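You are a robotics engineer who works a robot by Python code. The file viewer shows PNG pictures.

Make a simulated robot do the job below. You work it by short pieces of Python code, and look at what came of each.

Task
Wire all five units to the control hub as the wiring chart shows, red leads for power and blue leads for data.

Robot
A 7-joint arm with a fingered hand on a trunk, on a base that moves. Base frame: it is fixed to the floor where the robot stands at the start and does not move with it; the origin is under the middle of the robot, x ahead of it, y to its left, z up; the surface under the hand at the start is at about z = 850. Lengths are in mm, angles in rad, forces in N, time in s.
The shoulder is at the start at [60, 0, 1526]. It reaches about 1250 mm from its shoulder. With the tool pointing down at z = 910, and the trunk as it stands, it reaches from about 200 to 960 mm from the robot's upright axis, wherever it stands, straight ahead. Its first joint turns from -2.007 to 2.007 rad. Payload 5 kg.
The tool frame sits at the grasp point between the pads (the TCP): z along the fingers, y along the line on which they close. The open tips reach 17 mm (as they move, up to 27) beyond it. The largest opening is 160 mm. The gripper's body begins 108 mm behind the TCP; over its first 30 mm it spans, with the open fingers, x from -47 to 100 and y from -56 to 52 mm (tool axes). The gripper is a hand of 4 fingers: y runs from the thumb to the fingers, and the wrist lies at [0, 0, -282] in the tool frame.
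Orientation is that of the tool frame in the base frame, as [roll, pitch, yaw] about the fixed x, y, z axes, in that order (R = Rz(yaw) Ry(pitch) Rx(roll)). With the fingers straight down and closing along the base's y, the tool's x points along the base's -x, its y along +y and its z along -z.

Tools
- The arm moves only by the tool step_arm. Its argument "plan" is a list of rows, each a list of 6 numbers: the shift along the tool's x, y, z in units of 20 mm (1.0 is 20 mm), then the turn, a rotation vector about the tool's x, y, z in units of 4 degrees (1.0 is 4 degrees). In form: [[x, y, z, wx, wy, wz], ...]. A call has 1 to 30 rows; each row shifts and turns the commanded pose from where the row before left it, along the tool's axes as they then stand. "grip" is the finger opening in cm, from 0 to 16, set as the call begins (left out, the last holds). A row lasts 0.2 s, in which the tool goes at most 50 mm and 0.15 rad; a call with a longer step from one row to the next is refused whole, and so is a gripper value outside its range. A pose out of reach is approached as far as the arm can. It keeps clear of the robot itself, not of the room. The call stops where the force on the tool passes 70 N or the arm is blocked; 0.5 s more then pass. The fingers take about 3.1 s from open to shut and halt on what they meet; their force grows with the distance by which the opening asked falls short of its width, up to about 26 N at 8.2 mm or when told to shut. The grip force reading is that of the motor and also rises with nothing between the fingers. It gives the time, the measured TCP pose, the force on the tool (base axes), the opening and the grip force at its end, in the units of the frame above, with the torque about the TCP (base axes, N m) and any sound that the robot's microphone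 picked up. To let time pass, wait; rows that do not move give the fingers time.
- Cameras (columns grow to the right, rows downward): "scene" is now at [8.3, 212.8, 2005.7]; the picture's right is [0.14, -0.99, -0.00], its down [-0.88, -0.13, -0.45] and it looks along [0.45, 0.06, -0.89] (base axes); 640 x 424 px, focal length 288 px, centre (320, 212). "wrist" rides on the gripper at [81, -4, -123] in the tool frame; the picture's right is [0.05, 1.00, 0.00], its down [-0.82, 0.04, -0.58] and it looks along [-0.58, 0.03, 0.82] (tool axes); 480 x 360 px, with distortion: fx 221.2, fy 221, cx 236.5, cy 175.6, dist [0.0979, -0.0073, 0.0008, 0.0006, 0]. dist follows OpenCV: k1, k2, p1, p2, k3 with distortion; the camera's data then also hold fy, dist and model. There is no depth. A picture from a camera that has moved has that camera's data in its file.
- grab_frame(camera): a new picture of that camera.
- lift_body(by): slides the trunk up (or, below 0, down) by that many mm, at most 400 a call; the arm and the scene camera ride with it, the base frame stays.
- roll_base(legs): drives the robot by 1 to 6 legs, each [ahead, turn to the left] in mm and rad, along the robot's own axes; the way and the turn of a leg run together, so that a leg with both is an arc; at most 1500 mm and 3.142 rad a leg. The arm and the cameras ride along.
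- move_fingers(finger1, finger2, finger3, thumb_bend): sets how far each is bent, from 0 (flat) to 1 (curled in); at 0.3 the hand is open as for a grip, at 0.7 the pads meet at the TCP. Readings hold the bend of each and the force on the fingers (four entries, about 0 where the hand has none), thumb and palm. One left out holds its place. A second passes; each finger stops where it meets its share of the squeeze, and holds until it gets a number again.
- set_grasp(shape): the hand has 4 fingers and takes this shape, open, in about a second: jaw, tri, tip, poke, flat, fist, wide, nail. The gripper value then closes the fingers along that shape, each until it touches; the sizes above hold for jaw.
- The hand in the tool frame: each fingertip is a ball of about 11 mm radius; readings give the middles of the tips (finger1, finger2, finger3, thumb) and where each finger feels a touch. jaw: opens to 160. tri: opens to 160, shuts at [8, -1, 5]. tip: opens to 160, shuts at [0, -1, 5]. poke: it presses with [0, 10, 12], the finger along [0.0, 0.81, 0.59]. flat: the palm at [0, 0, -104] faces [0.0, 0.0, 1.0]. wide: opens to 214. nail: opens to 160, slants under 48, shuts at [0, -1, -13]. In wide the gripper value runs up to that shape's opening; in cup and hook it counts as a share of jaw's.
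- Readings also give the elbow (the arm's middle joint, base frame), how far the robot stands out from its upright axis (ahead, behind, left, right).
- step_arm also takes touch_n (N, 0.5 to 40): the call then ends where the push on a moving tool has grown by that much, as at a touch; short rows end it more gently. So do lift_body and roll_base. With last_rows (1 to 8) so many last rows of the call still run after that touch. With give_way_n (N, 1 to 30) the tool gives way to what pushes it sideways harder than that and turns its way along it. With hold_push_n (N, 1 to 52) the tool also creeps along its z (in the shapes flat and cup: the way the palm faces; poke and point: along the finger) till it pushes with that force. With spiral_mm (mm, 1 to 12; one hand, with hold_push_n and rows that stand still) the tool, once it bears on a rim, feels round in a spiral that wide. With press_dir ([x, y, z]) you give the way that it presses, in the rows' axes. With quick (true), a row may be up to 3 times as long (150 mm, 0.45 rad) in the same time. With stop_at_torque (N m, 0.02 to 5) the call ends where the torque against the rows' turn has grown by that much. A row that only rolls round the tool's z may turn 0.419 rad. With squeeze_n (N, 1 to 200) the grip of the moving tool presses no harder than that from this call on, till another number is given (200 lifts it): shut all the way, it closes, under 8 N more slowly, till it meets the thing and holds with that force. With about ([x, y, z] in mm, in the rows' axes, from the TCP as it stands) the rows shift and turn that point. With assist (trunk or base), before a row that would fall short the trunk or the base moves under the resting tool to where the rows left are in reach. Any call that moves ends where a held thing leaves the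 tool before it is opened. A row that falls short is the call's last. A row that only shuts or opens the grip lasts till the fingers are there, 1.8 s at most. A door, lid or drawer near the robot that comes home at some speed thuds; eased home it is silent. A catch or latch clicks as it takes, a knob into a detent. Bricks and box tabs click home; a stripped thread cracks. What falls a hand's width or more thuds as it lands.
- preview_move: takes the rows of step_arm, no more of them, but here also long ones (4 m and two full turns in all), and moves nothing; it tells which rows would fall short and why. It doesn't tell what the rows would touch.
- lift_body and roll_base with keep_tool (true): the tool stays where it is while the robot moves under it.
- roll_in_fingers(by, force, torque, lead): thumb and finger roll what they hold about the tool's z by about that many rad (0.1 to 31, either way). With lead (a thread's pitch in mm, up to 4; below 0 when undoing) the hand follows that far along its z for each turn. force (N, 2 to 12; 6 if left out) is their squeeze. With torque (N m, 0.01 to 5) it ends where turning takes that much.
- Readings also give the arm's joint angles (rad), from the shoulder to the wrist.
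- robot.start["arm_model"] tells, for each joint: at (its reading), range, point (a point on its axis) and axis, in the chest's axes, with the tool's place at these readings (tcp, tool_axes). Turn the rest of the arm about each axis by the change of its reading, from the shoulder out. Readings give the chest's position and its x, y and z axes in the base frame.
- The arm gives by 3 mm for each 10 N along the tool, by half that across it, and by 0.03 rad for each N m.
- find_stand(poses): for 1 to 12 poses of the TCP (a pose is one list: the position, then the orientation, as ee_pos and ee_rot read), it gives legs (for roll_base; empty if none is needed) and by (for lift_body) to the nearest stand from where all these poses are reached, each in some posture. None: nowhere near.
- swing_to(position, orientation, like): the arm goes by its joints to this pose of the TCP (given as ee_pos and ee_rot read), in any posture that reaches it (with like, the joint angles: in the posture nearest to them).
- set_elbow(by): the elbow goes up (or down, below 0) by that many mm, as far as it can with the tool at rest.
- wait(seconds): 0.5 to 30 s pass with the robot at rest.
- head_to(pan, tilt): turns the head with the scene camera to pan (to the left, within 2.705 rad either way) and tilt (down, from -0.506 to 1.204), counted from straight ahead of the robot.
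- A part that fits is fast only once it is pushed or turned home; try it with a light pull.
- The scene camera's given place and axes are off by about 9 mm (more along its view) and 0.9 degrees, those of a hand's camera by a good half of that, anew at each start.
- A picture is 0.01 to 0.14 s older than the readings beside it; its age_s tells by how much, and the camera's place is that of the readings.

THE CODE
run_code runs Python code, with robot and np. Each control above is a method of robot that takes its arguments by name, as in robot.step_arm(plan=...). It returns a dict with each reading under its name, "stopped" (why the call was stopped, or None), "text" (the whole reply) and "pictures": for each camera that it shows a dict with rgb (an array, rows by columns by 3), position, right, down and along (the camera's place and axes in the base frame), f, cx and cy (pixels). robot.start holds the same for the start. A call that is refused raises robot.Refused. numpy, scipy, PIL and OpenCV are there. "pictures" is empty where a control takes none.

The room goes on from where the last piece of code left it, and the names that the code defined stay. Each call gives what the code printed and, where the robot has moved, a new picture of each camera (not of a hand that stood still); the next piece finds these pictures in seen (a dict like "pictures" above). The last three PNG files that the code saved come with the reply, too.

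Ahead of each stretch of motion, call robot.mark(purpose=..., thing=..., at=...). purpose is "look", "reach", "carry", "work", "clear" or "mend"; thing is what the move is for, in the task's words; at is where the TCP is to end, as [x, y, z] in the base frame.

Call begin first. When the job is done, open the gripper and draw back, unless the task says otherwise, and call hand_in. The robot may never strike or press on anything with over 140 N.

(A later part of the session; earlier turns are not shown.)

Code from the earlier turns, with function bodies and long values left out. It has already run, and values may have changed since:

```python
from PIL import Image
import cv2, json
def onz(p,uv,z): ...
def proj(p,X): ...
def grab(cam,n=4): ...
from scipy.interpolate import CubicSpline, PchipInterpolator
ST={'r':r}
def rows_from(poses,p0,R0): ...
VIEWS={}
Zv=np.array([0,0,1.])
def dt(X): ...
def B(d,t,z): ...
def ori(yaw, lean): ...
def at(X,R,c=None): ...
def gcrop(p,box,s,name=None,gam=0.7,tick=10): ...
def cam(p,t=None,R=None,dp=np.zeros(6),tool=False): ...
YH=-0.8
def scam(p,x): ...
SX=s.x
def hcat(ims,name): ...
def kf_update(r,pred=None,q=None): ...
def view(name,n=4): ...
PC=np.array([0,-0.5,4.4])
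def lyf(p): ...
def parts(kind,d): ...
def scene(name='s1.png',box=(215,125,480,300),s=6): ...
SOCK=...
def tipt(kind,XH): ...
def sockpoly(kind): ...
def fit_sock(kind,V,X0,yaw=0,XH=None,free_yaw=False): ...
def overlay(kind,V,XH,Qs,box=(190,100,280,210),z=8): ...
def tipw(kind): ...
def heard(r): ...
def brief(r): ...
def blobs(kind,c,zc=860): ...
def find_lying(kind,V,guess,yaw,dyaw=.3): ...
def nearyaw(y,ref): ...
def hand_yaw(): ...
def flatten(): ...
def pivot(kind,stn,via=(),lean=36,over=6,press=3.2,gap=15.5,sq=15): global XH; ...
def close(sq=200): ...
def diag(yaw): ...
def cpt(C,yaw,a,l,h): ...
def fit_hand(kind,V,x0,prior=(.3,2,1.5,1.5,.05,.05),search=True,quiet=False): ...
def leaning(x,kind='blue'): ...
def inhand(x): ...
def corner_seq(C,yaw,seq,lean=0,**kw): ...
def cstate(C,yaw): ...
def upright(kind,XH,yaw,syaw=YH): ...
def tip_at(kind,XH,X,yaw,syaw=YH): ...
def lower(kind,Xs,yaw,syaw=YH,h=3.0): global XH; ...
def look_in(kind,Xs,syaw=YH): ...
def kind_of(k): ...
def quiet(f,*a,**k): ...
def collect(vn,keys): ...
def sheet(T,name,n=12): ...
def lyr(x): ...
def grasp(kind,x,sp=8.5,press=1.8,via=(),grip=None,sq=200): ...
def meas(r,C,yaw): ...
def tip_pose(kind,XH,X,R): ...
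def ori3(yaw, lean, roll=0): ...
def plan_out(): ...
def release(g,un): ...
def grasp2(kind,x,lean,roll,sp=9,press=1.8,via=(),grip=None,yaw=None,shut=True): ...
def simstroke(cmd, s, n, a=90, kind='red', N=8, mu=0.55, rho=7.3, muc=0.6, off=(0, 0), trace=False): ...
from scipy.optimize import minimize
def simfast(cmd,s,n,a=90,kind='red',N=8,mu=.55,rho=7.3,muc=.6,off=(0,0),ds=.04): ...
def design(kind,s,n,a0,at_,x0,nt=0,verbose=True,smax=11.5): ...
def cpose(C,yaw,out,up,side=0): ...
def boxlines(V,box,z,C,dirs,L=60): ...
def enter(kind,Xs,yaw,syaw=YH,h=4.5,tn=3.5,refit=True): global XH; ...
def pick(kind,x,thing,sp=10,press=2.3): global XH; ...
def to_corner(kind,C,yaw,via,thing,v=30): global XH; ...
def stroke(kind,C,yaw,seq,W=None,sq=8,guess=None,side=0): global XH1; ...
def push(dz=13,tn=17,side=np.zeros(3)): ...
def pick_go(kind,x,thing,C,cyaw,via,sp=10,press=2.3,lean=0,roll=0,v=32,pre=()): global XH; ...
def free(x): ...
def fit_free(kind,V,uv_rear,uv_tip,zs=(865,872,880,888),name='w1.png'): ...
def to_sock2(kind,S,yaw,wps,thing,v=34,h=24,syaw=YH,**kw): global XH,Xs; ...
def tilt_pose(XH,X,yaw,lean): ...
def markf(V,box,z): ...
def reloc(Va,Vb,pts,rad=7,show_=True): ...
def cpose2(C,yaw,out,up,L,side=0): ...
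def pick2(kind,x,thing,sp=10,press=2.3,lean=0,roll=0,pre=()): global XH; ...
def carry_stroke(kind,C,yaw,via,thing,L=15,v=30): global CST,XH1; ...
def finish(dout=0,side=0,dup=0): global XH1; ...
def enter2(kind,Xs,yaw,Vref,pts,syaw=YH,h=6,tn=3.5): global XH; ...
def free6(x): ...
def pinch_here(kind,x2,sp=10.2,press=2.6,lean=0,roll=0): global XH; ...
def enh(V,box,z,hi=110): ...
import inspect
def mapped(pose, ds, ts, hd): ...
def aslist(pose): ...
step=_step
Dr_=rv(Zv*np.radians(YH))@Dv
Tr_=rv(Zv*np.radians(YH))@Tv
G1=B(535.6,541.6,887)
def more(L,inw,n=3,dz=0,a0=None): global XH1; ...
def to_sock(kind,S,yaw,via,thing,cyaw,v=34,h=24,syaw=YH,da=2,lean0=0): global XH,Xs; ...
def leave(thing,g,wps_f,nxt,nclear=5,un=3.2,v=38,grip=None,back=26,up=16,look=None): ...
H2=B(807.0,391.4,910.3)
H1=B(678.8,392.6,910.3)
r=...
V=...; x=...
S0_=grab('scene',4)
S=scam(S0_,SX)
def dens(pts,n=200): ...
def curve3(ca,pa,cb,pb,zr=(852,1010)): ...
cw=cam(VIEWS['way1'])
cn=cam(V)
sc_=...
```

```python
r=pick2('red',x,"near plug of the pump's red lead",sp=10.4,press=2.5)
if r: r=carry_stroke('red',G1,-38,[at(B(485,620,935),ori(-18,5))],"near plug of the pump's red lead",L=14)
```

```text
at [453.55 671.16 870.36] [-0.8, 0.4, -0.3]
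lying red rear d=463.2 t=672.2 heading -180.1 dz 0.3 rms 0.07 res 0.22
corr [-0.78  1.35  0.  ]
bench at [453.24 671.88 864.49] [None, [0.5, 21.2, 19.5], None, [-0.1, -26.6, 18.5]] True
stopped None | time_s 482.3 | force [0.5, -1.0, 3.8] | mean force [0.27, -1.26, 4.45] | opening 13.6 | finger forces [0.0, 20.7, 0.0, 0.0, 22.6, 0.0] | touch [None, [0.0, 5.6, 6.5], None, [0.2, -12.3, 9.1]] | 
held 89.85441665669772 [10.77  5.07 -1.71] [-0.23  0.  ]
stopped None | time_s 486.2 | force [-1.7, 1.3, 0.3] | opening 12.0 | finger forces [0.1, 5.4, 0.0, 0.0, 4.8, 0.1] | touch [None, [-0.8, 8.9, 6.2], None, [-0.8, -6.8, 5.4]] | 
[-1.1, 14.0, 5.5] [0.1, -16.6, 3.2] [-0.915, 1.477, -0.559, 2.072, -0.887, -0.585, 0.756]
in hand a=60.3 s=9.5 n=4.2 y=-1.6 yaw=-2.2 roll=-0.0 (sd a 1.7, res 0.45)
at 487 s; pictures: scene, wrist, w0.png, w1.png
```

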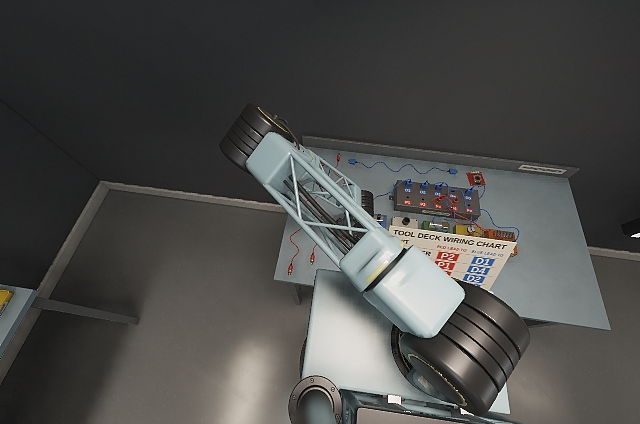

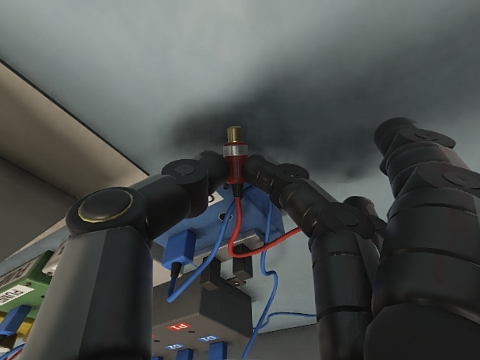

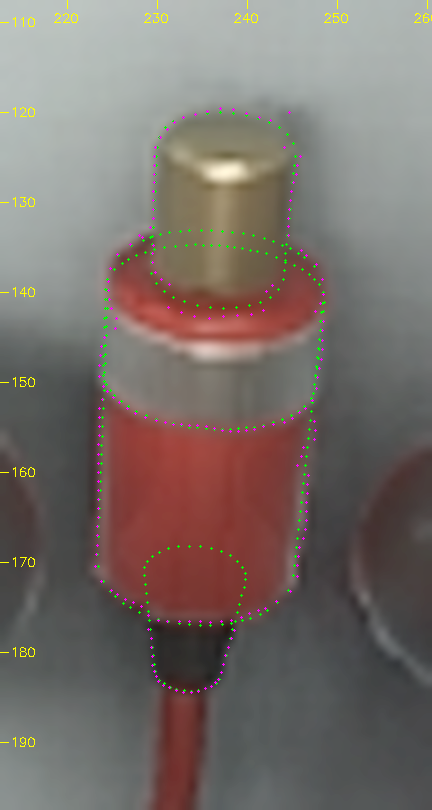

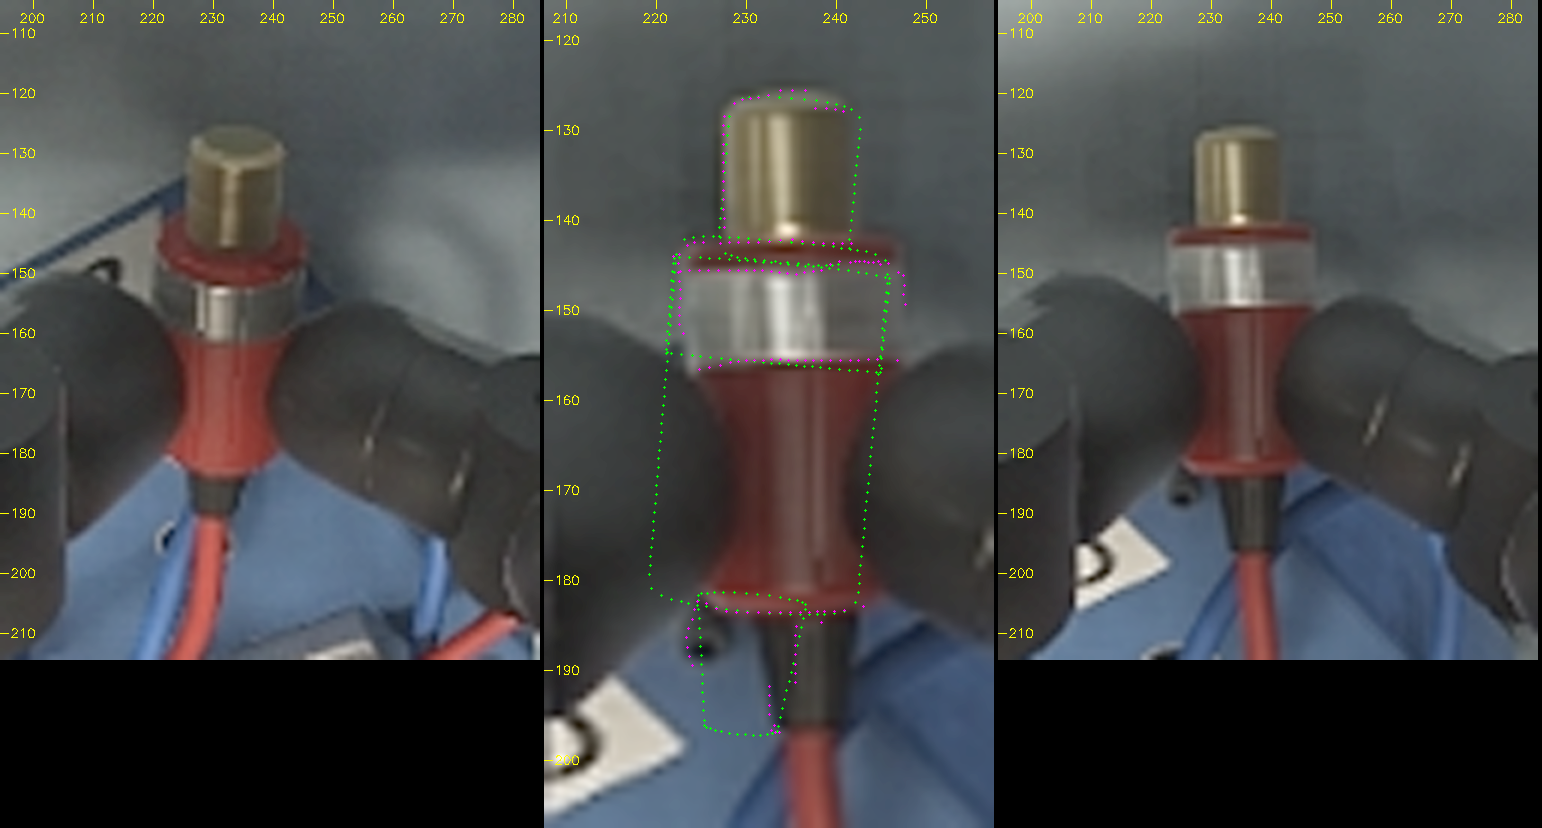

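```python
V1=VIEWS['c1']; XH1,im=fit_hand('red',V1,[1.03,9.5,4,.9,.06,0],prior=(.2,1.5,1.5,1.5,.1,.001))
box=(195,150,285,230); meas(ST['r'],G1,-38); print('corner px',proj(cam(V1),G1))
hcat([im,boxlines(V1,box,9,G1,[Dr_,-Tr_],L=60),boxlines(VIEWS['c0'],(180,120,290,230),6,G1,[Dr_,-Tr_,-Zv],L=40)],'w1.png')
```

```text
in hand a=61.3 s=9.4 n=4.2 y=1.4 yaw=5.3 roll=-0.0 (sd a 1.2, res 0.17)
measured P out 10.9 up 4.5 side 1.9
corner px [230.82 176.43]
at 487 s; pictures: w1.png
```

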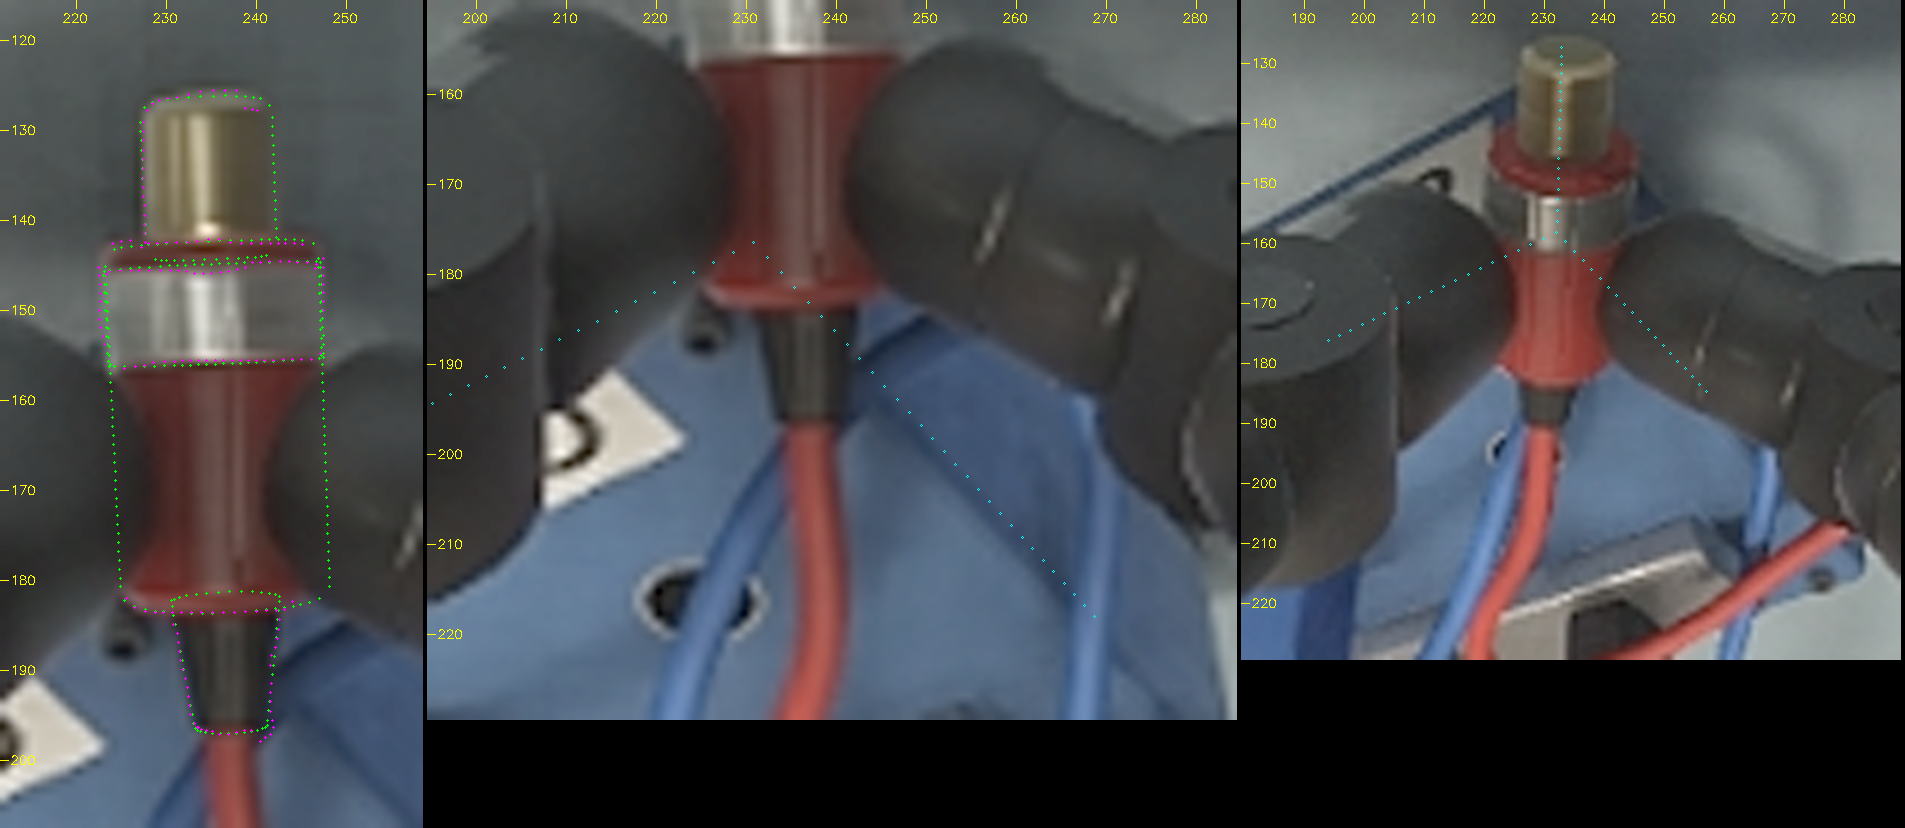

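```python
r=step(rows_from([cpose2(G1,-38,10.2,6.4,.47*14,-1.2),cpose2(G1,-38,10.0,6.0,.45*14,-2.8)],*CST['W'])); CST['W']=ST['want']; brief(r)
V1=view('c1',2); XH1,im=fit_hand('red',V1,XH1,prior=(.1,1.5,1.5,1.5,.1,.001)); print('corner px',proj(cam(V1),G1), 'rear px',proj(cam(V1,tool=True),inhand(XH1)[0]))
hcat([im,boxlines(V1,(195,120,285,230),7,G1,[Dr_,-Tr_],L=60)],'w1.png')
```

```text
stopped None | time_s 488.4 | force [-0.1, 5.5, 1.7] | opening 11.3 | finger forces [0.1, 9.1, 0.1, 0.1, 2.8, 0.0] | touch [None, [-1.2, 10.0, 6.0], None, [-0.9, -4.8, 6.1]] | 
in hand a=54.1 s=7.9 n=6.1 y=2.5 yaw=9.1 roll=0.0 (sd a 1.2, res 0.13)
corner px [233.4  175.93] rear px [238.6  180.81]
at 488 s; pictures: scene, wrist, w1.png
```

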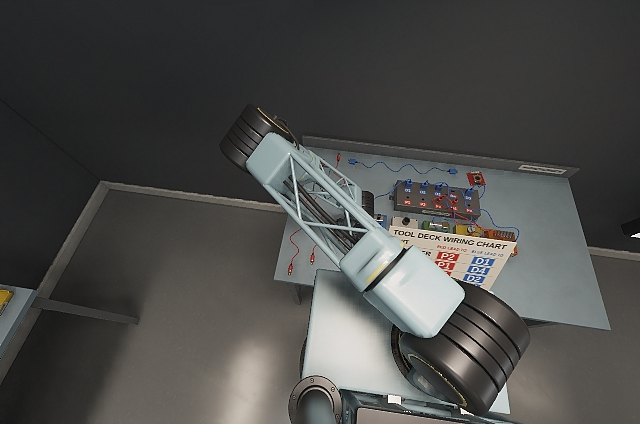

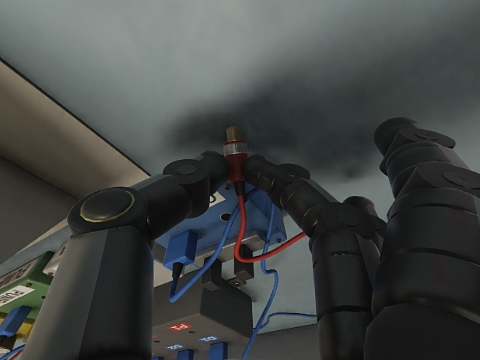

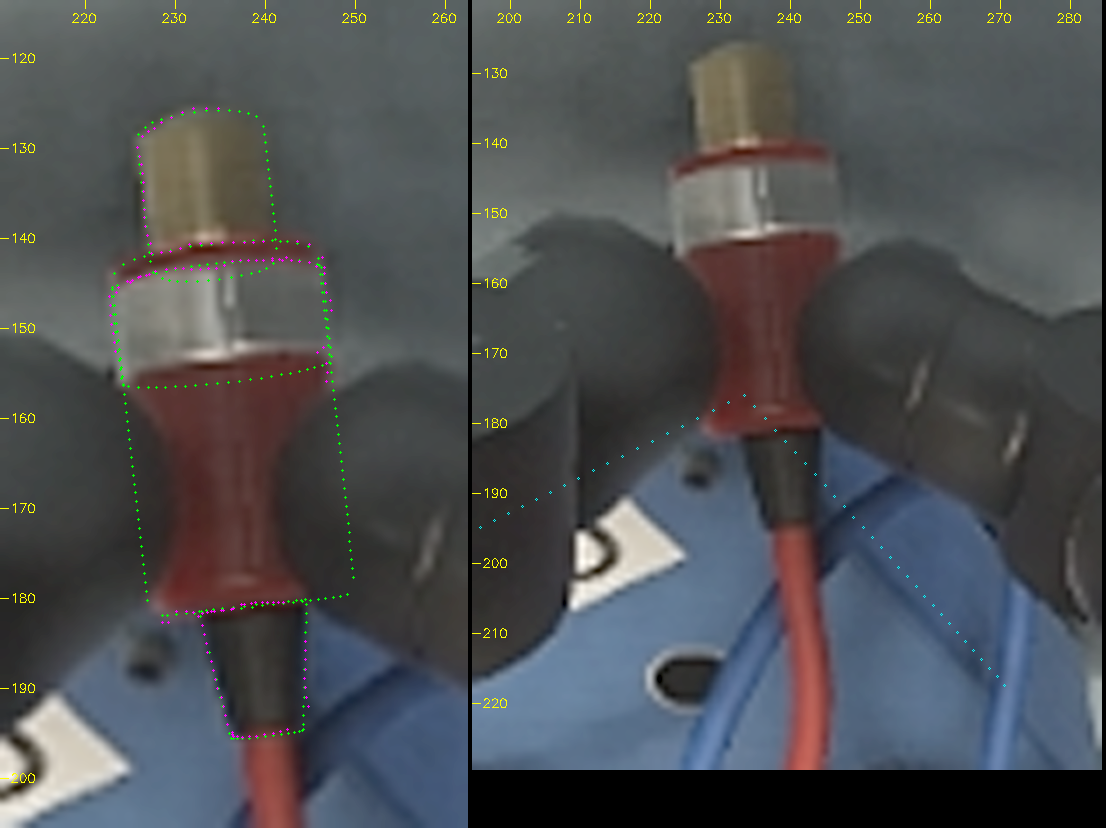

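```python
r=step(rows_from([cpose2(G1,-44,9.8,5.7,6.2,-1.7),cpose2(G1,-51,9.5,5.3,6.0,-1.0),cpose2(G1,-58,9.2,4.8,5.8,-.7)],*CST['W'])); CST['W']=ST['want']; CST['yaw']=-58; brief(r); meas(r,G1,-58)
V1=view('c1',2); XH1,im=fit_hand('red',V1,[XH1[0],XH1[1],4.8,1.,.1,0],prior=(.12,1.5,1.5,1.5,.1,.001)); print('corner px',proj(cam(V1),G1), 'rear px',proj(cam(V1,tool=True),inhand(XH1)[0]))
hcat([im,boxlines(V1,(195,120,285,230),7,G1,[Dr_,-Tr_],L=60)],'w1.png')
```

```text
stopped None | time_s 489.4 | force [-1.5, 6.1, 1.5] | opening 9.9 | finger forces [0.0, 8.9, 0.0, 0.0, 3.8, 0.0] | touch [None, [-1.7, 8.8, 5.9], None, [-3.7, -6.0, 7.1]] | 
measured P out 10.4 up 3.5 side 1.1
in hand a=35.7 s=5.9 n=6.6 y=1.7 yaw=8.1 roll=0.0 (sd a 1.3, res 0.12)
corner px [230.93 177.2 ] rear px [237.13 180.57]
at 490 s; pictures: scene, wrist, w1.png
```

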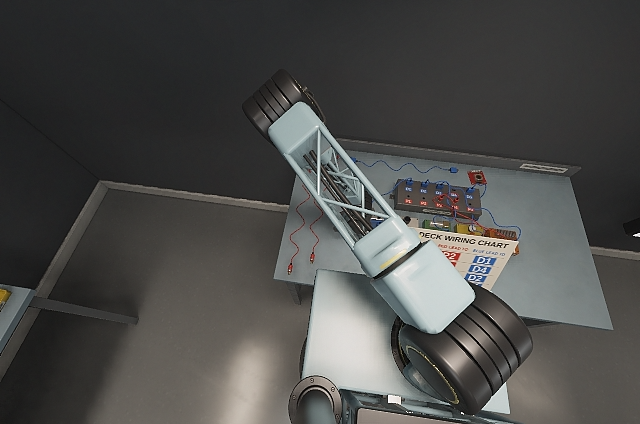

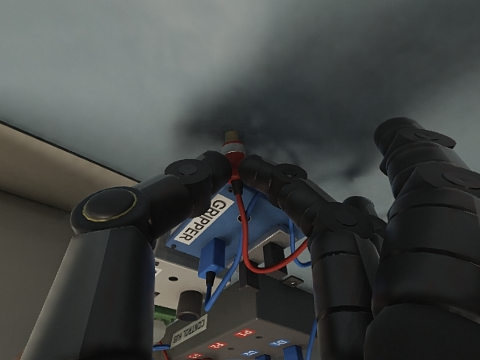

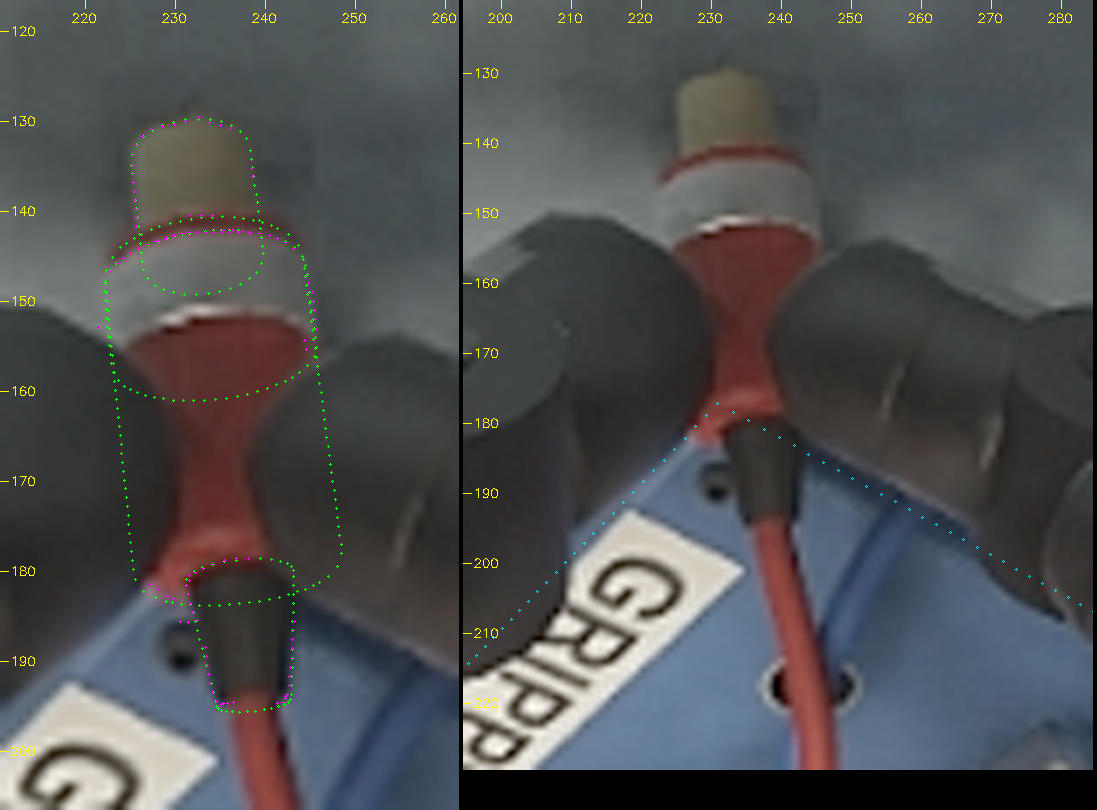

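```python
src=inspect.getsource(simfast).replace("def simfast(cmd,s,n,a=90,kind='red',","def simR(cmd,s,n,a=90,Re=5,kind='red',").replace("Rr=8.25 if kind=='red' else 6.1","Rr=Re")
exec(src)
def designR(s,n,a0,start,x0,Res,at_=15,nt=1.5,st=7.5,N=6.5):
    var=[dict(Re=R_) for R_ in Res]+[dict(Re=Res[1],muc=.35),dict(Re=Res[1],muc=.9),dict(Re=Res[1],mu=.8),dict(Re=Res[1],rho=5.5),dict(Re=Res[1],off=(0,1)),dict(Re=Res[1],off=(0,-1))]
    def cmd(x): return [start]+[tuple(q) for q in x.reshape(-1,2)]
    def cost(x):
        c=0
        for kw in var:
            o=simR(cmd(x),s,n,a0,N=N,**kw); c+=(max(o[0]-at_,0)/8)**2+((o[2]-nt)/1.5)**2+(max(1.2-o[5],0)/.5)**2+((o[1]-st)/1.5)**2+(max(o[4]-n,0)/.2)**2
        return c+.1*np.sum(np.diff(np.array(cmd(x)),2,axis=0)**2)
    s_=minimize(cost,x0,method='Powell',options=dict(maxfev=900,xtol=.1,ftol=.01)); c=np.round(cmd(s_.x),1); print(c.tolist(),round(s_.fun,1))
    for kw in var: print('  ',kw,simR(c,s,n,a0,N=N,**kw).round(1))
    return c
cR=designR(5.9,6.6,35.7,(9.2,4.8),np.array([8.8,2,8,-.5,7,-2.5,6,-4.]),(4.4,5,5.7))
for k in range(2,5): print(k,simR(cR[:k],5.9,6.6,35.7,N=6.5).round(1))
```

```text
[[9.2, 4.8], [8.5, 2.3], [7.7, 0.1], [6.7, -2.1], [5.6, -4.2]] 0.8
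   {'Re': 4.4} [ 2.5  7.6  2.1 10.5  6.6  4.4]
   {'Re': 5} [ 2.9  7.6  1.4 11.2  6.6  4.3]
   {'Re': 5.7} [ 3.4  7.5  0.6 12.4  6.6  4.1]
   {'Re': 5, 'muc': 0.35} [ 4.2  7.4  1.5 11.2  6.6  3.6]
   {'Re': 5, 'muc': 0.9} [ 2.6  7.6  1.4 11.2  6.6  4.4]
   {'Re': 5, 'mu': 0.8} [ 5.6  7.5  1.8 13.8  6.6  4.4]
   {'Re': 5, 'rho': 5.5} [-6.8  7.   1.9 11.   6.6  4.4]
   {'Re': 5, 'off': (0, 1)} [ 5.9  7.8  1.4 11.   6.6  5.2]
   {'Re': 5, 'off': (0, -1)} [ 0.4  7.4  1.5 11.9  6.6  3.2]
2 [33.4  6.   6.2 11.1  6.6  4.4]
3 [23.3  6.3  4.2 11.2  6.6  4.4]
4 [12.8  6.9  2.6 11.2  6.6  4.4]
at 490 s; pictures: none, as the robot has not moved
```

```python
def cont(pts,guess,side=-.7):
    global XH1
    r=step(rows_from([cpose2(CST['C'],CST['yaw'],a,b,L_,side) for a,b,L_ in pts],*CST['W'])); CST['W']=ST['want']; brief(r); meas(r,CST['C'],CST['yaw'])
    V1=view('c1',3); XH1,im=fit_hand(CST['kind'],V1,guess,prior=(.15,1.5,1.5,1.5,.1,.001 if CST['kind']=='red' else .06))
    hcat([im,boxlines(V1,(195,120,285,230),7,CST['C'],[Dr_,-Tr_],L=40)],'w1.png'); return r
r=cont([(8.5,2.3,5.8),(7.7,.1,5.8),(7.2,-1.0,5.8)],[.35,6.5,3.6,1.,.1,0])
```

```text
stopped None | time_s 491.1 | force [-3.3, 10.2, 1.5] | opening 5.6 | finger forces [0.1, 10.6, 0.1, 0.0, 5.3, 0.0] | touch [None, [-2.1, 9.2, 5.9], None, [-2.7, -6.5, 5.4]] | 
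measured P out 12.0 up -2.2 side 2.1
in hand a=17.2 s=6.5 n=3.8 y=1.3 yaw=14.8 roll=-0.0 (sd a 1.2, res 0.10)
at 491 s; pictures: scene, wrist, w1.png
```

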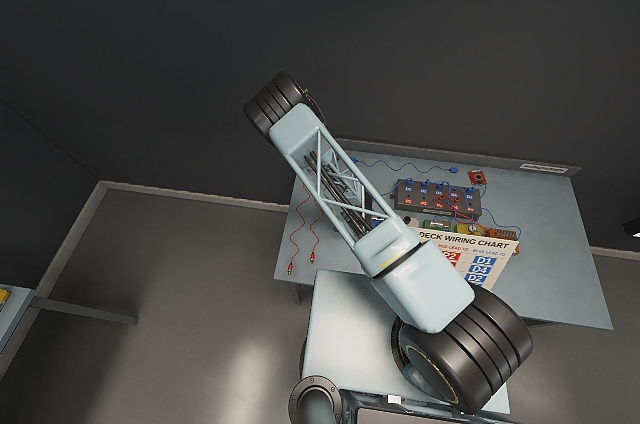

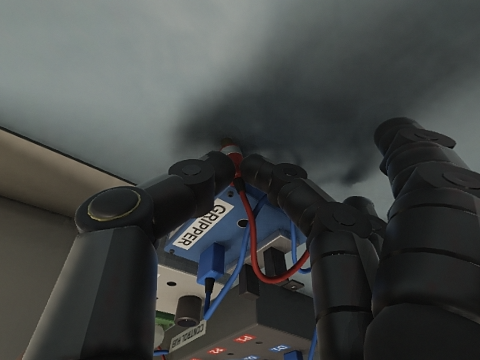

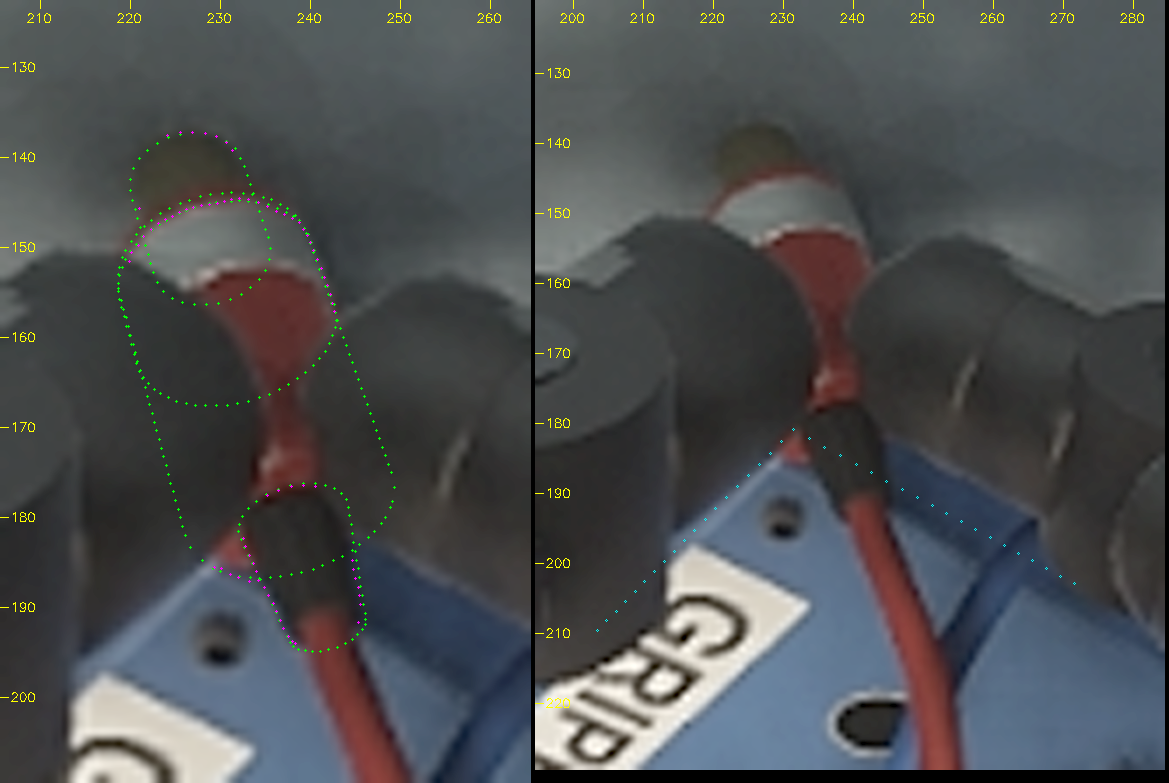

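```python
V1=VIEWS['c1']; print(ST['r']['text'])
p,R=V1['tp'],V1['tR']; X,Rp=inhand(XH1)
loc=lambda W: np.array([(W-G1)@Dr_,(W-G1)@Tr_,W[2]])
print('rear',loc(p+R@X),'tip',loc(p+R@tipt('red',XH1)[0]),'P',loc(p+R@PC),'cmd P',loc(CST['W'][0]+CST['W'][1]@PC))
for k in(1,3): print('ball',loc(p+R@np.array(ST['r']['fingertips'][k])))
print(fit_sock('red',V1,SOCK['GP'],YH)[0])
box=(185,120,295,215); im=enh(V1,box,11,hi=120); ct=cam(V1,tool=True)
for k in(1,3):
    q=np.array(ST['r']['fingertips'][k]); u=proj(ct,q); dist=np.linalg.norm(q-ct['position']); cv2.circle(im,(int((u[0]-box[0]+.5)*11),int((u[1]-box[1]+.5)*11)),int(11*221*11/dist),(0,255,0),1)
Image.fromarray(im).save('w1.png')
```

```text
time_s: 491.1
ee_pos: [432.6, 633.6, 889.2]
ee_rot: [-3.138, 0.096, 2.299]
force: [-3.3, 10.2, 1.5]
ft_torque: [0.02, 0.04, 0.06]
opening: 5.6
grasp_force: 7.9
shape: tip
bend: [0.27, 0.69, 0.27, 0.69]
finger forces: [0.1, 10.6, 0.1, 0.0, 5.3, 0.0]
fingertips: [[30.4, 93.9, 4.8], [0.2, 13.5, 4.9], [-30.4, 95.0, 4.2], [-0.4, -12.4, 1.7]]
touch: [-, [-2.1, 9.2, 5.9], -, [-2.7, -6.5, 5.4]]
joint angles: [-0.773, 1.391, -0.443, 2.049, -0.939, -0.428, 1.021]
elbow: [327.6, 844.0, 1583.8]
joints allow a turn about the tool's z of: [5.061, -1.745]
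trunk travel left (down, up): [-887.0, 103.0]
robot x, y, heading: [-40.8, 437.7, 0.172]
stands out: [612.0, 310.0, 432.0, 350.0]
chest position: [-40.0, 440.3, 1532.0]
chest axes: [[0.9854, 0.1705, 0.0], [-0.1705, 0.9854, -0.0009], [-0.0001, 0.0009, 1.0]]
head pan, tilt: [0.141, 1.1]
rear [  1.57   5.82 890.44] tip [-10.82   6.69 853.99] P [ -4.09   8.12 885.07] cmd P [ -3.78   6.75 885.22]
ball [  7.58  15.85 884.51]
ball [-14.     1.54 887.83]
socket [570.62 508.37 887.  ] off map [-0.98 -2.93] yaw -0.8 grow -0.66 n 48 score 6.0
[478.88 595.58 887.  ]
at 491 s; pictures: w1.png
```

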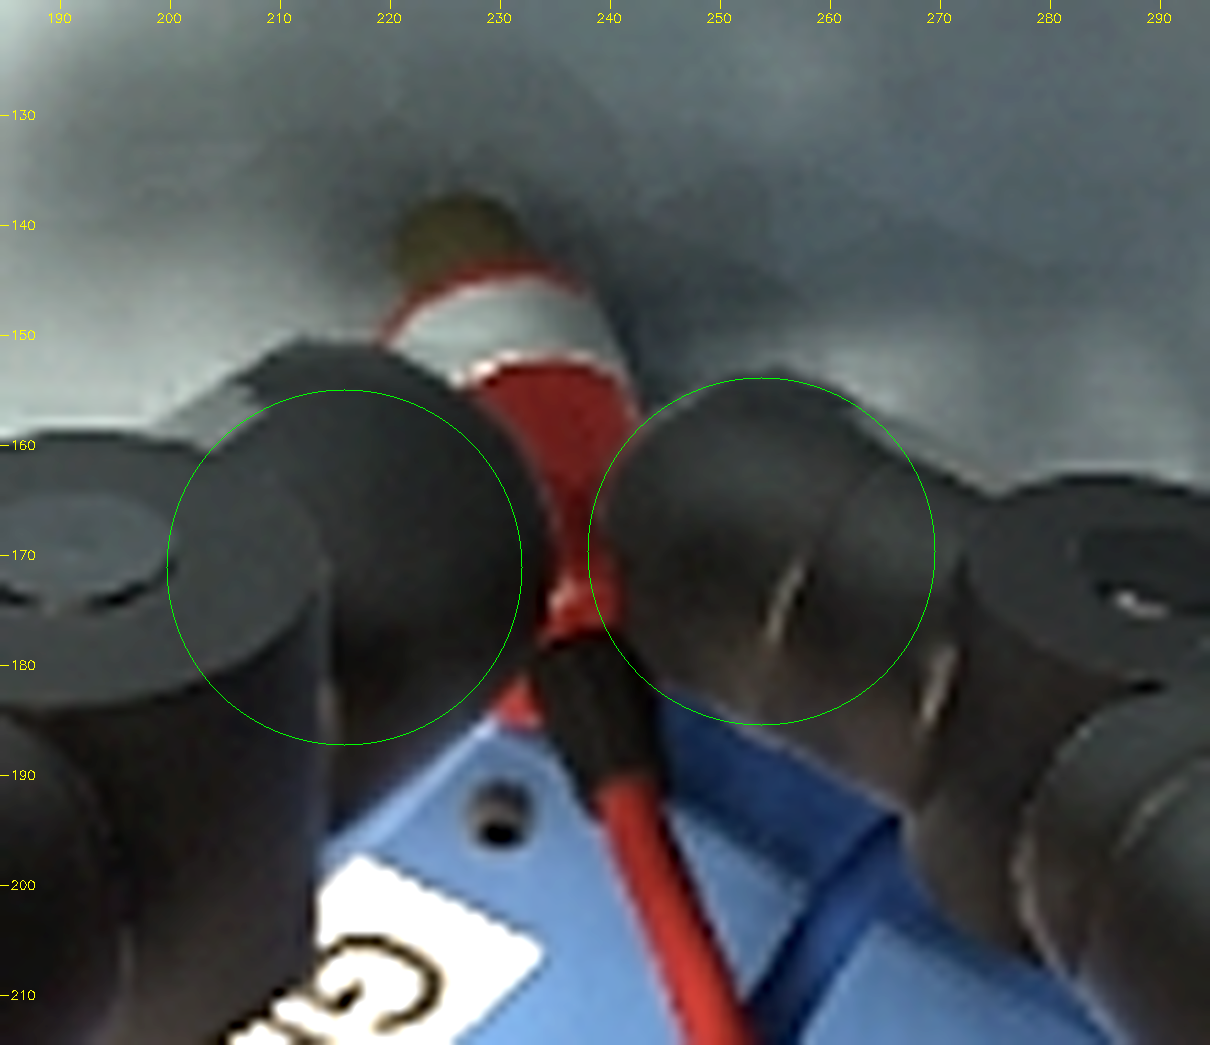

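```python
p,R=CST['W']; r=step(rows_from([(p-Tr_*.4*k-Zv*.25*k,R) for k in(1,2)],p,R)+[[0]*6],squeeze_n=4); CST['W']=(p-Tr_*.8-Zv*.5,R); brief(r); meas(r,G1,-58); print(r['fingertips'],r['grasp_force'])
V1=view('c1',3); XH1,im=fit_hand('red',V1,XH1-[0,0,1,0,0,0],prior=(.15,1.5,1.5,1.5,.1,.001))
hcat([im,enh(V1,(195,120,285,215),7,hi=130)],'w1.png')
```

```text
stopped None | time_s 492.2 | force [-0.8, 10.1, 1.2] | opening 4.9 | finger forces [0.1, 9.1, 0.0, 0.1, 2.8, 0.0] | touch [None, [-1.5, 9.9, 6.7], None, [-1.6, -6.7, 6.3]] | 
measured P out 10.1 up -3.1 side 2.7
[[29.9, 100.9, 2.2], [0.9, 14.6, 6.9], [-29.9, 99.8, 0.9], [-0.4, -12.6, 2.9]] 3.3
in hand a=18.1 s=6.5 n=3.0 y=2.4 yaw=17.2 roll=-0.0 (sd a 1.1, res 0.11)
at 492 s; pictures: scene, wrist, w1.png
```

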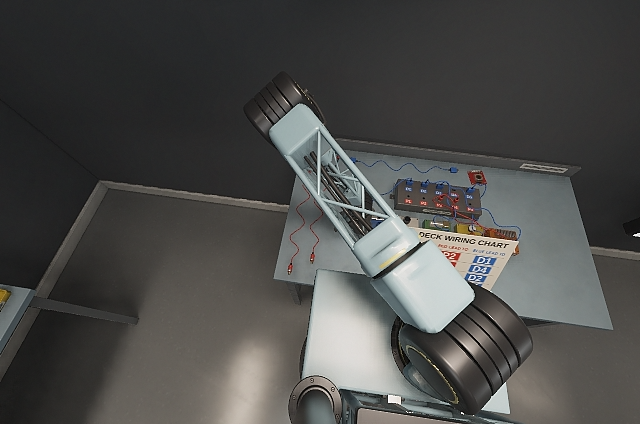

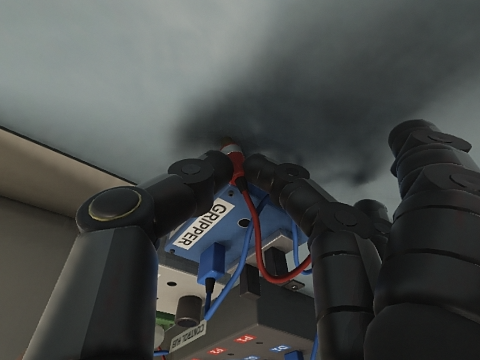

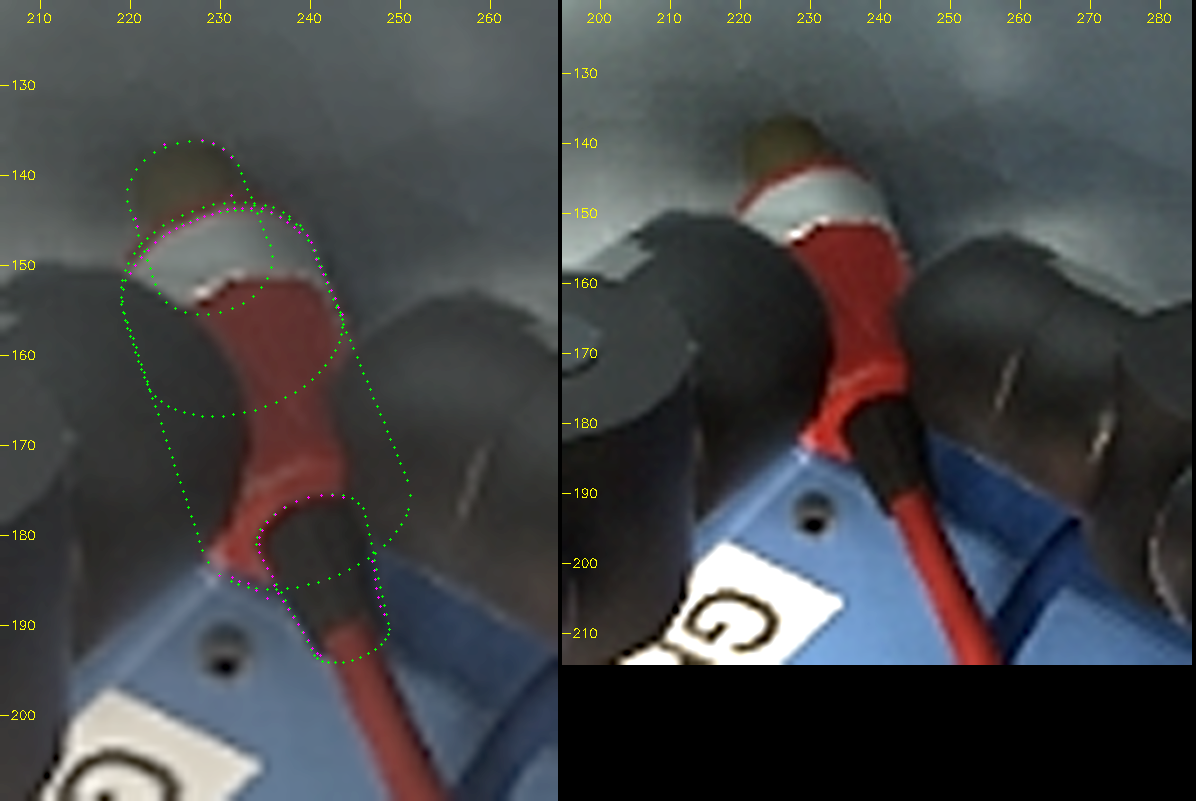

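```python
p,R=CST['W']; robot.mark(purpose='carry',thing="red plug, to the pump's power socket",at=[float(v) for v in p+Tr_*7+Zv*3])
r=step(rows_from([(p+Tr_*k+Zv*z,R) for k,z in((1.5,0),(3.5,.5),(7,3))],p,R),squeeze_n=12); brief(r); kf_update(r); print(r['fingertips'],r['grasp_force'])
V1=view('c1',2); XH1,im=fit_hand('red',V1,XH1*[1.2,1,1,.3,.6,1],prior=(.15,1.5,1.5,1.5,.15,.001))
hcat([im,enh(V1,(195,120,285,215),7,hi=130)],'w1.png')
```

```text
stopped None | time_s 493.3 | force [-0.6, 0.7, 0.3] | opening 3.8 | finger forces [0.1, 5.6, 0.0, 0.0, 5.6, 0.0] | touch [None, [-2.1, 8.1, 6.2], None, [-1.2, -8.2, 6.1]] | 
[[29.5, 94.7, 3.5], [0.5, 11.7, 7.4], [-29.3, 95.3, 3.6], [-0.1, -15.3, 4.0]] 5.5
in hand a=19.0 s=6.0 n=4.0 y=0.3 yaw=13.8 roll=-0.0 (sd a 1.3, res 0.11)
at 493 s; pictures: scene, wrist, w1.png
```

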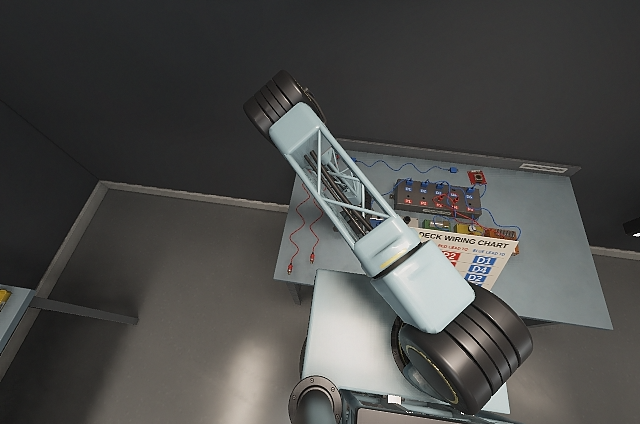

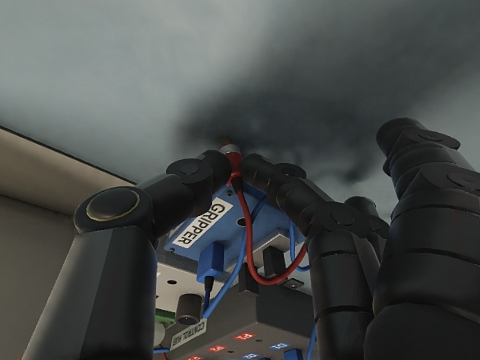

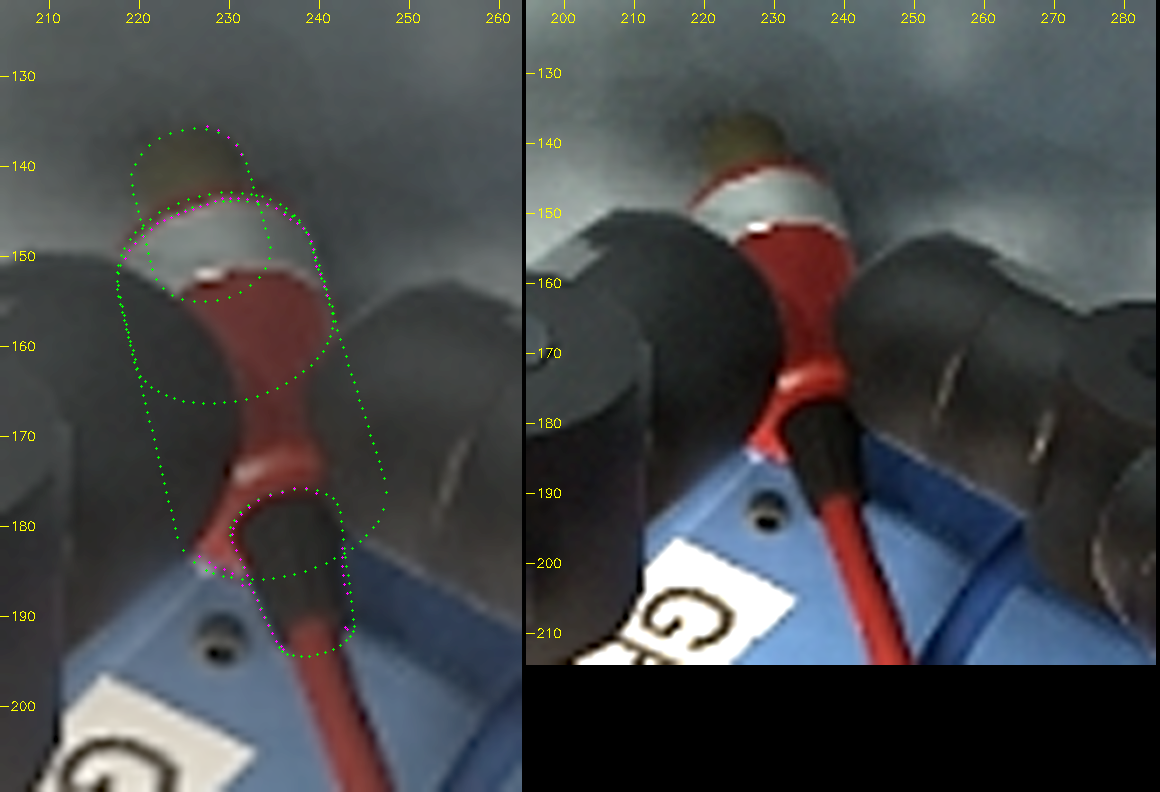

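```python
for k,v in VIEWS.items():
    if 'tips' in v and v.get('opening',99)<16: print(k,v['opening'],v['tips'][1],v['tips'][3])
for nm_ in('Vh','Vp','Vg','Va','Vb','V2'):
    v=globals()[nm_]
    if 'tips' in v: print(nm_,v.get('opening'),v['tips'][1],v['tips'][3])
print(ST['r']['text'])
```

```text
a10 14.4 [-0.1 12.3  3.9] [ -0.2 -19.1   2.4]
c1 3.8 [ 0.5 11.7  7.4] [ -0.1 -15.3   4. ]
c4 11.1 [-0.2 16.3  6.6] [ -0.3 -18.    3.5]
d7 4.4 [ 0.7 13.3  6.1] [ -0.2 -14.1   3.5]
d12 14.5 [-0.1 12.2  4.1] [ -0.4 -14.6   2. ]
d14 9.6 [ 0.4 12.7  6.8] [ -0.3 -17.6   3.3]
d15 9.7 [ 0.4 12.7  6.8] [  0.2 -15.9   3.1]
d16 9.7 [ 0.4 12.7  6.8] [  0.6 -17.6   4. ]
d17 9.4 [-0.9  9.9  4.3] [  0.5 -15.9   3.4]
e1 7.6 [0.  9.  4.7] [  0.  -15.2   3.3]
f2 11.9 [ 0.  14.1  5.1] [ -0.5 -17.3   4.2]
f3 11.9 [ 0.  14.1  5.1] [ -0.5 -17.3   4.2]
f4 13.4 [-0.3 14.9  5.5] [ -0.2 -17.8   2.4]
g 13.6 [-0.2 13.3  5.4] [  0.1 -19.    3.2]
g2 11.1 [ 0.2 13.3  4. ] [  0.3 -16.5   2.8]
g3 8.9 [0.9 9.4 3.2] [ -0.2 -10.8   0.4]
g5 12.6 [-0.5 12.8  4.8] [ -0.1 -19.    3.1]
c0 13.5 [-0.2 13.3  5.4] [  0.1 -19.    3.2]
m 0.1 [-0.8 12.4  7.3] [  0.  -14.2   4.8]
Vh 18.0 [-0.3 16.   4.9] [  0.3 -19.    3.5]
Vp 130.2 [-1.  17.7  4.4] [ -0.5 -17.7   3.3]
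Vg 21.8 [ 0.4 19.9  6.3] [ -0.3 -22.2   3. ]
Va 19.8 [-0.4 18.2  6.1] [  0.  -23.4   4.6]
Vb 46.6 [ 0.3 32.7  6.1] [  0.3 -35.6   4.5]
V2 0.1 [-0.8 12.4  7.3] [  0.  -14.2   4.8]
time_s: 493.3
ee_pos: [433.2, 634.5, 891.1]
ee_rot: [-3.137, 0.1, 2.294]
force: [-0.6, 0.7, 0.3]
ft_torque: [-0.01, 0.01, -0.01]
opening: 3.8
grasp_force: 5.5
shape: tip
bend: [0.27, 0.69, 0.26, 0.68]
finger forces: [0.1, 5.6, 0.0, 0.0, 5.6, 0.0]
fingertips: [[29.5, 94.7, 3.5], [0.5, 11.7, 7.4], [-29.3, 95.3, 3.6], [-0.1, -15.3, 4.0]]
touch: [-, [-2.1, 8.1, 6.2], -, [-1.2, -8.2, 6.1]]
joint angles: [-0.773, 1.384, -0.436, 2.047, -0.942, -0.414, 1.026]
elbow: [327.6, 843.7, 1586.3]
joints allow a turn about the tool's z of: [5.061, -1.92]
trunk travel left (down, up): [-887.0, 103.0]
robot x, y, heading: [-40.8, 437.7, 0.172]
stands out: [613.0, 310.0, 431.0, 350.0]
chest position: [-39.0, 439.7, 1531.8]
chest axes: [[0.9855, 0.1697, -0.0001], [-0.1697, 0.9855, -0.0003], [0.0001, 0.0003, 1.0]]
head pan, tilt: [0.141, 1.1]
at 493 s; pictures: none, as the robot has not moved
```

```python
print([(k,round(v.get('opening',-1),1)) for k,v in VIEWS.items() if k[0] in 'cdefg'])
ks_=[k for k in('c4','d5','d6','d7','d8','d9','d10','d11','d12','d14','d17','e1','c1') if k in VIEWS]
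ims=[]
for k in ks_:
    im=enh(VIEWS[k],(200,115,275,205),4,hi=140); cv2.putText(im,k+' %.1f'%VIEWS[k]['opening'],(60,350),0,.7,(255,255,0),2); ims.append(im)
while len(ims)%5: ims.append(ims[0]*0)
Image.fromarray(np.vstack([np.hstack(ims[i:i+5]) for i in range(0,len(ims),5)])).save('w1.png')
```

```text
[('c1', 3.8), ('c2', 21.0), ('c3', 19.3), ('c4', 11.1), ('d1', 38.3), ('d2', 23.0), ('d3', 36.7), ('d4', 21.8), ('d5', 22.3), ('d6', 22.3), ('d7', 4.4), ('d8', 41.2), ('d9', 22.2), ('d10', 22.0), ('d11', 22.3), ('d12', 14.5), ('d13', 41.7), ('d14', 9.6), ('d15', 9.7), ('d16', 9.7), ('d17', 9.4), ('e1', 7.6), ('f0', 27.0), ('f1', 29.2), ('f2', 11.9), ('f3', 11.9), ('f4', 13.4), ('g', 13.6), ('g2', 11.1), ('g3', 8.9), ('g4', 24.8), ('g5', 12.6), ('c0', 13.5), ('g0', 24.5)]
at 493 s; pictures: w1.png
```

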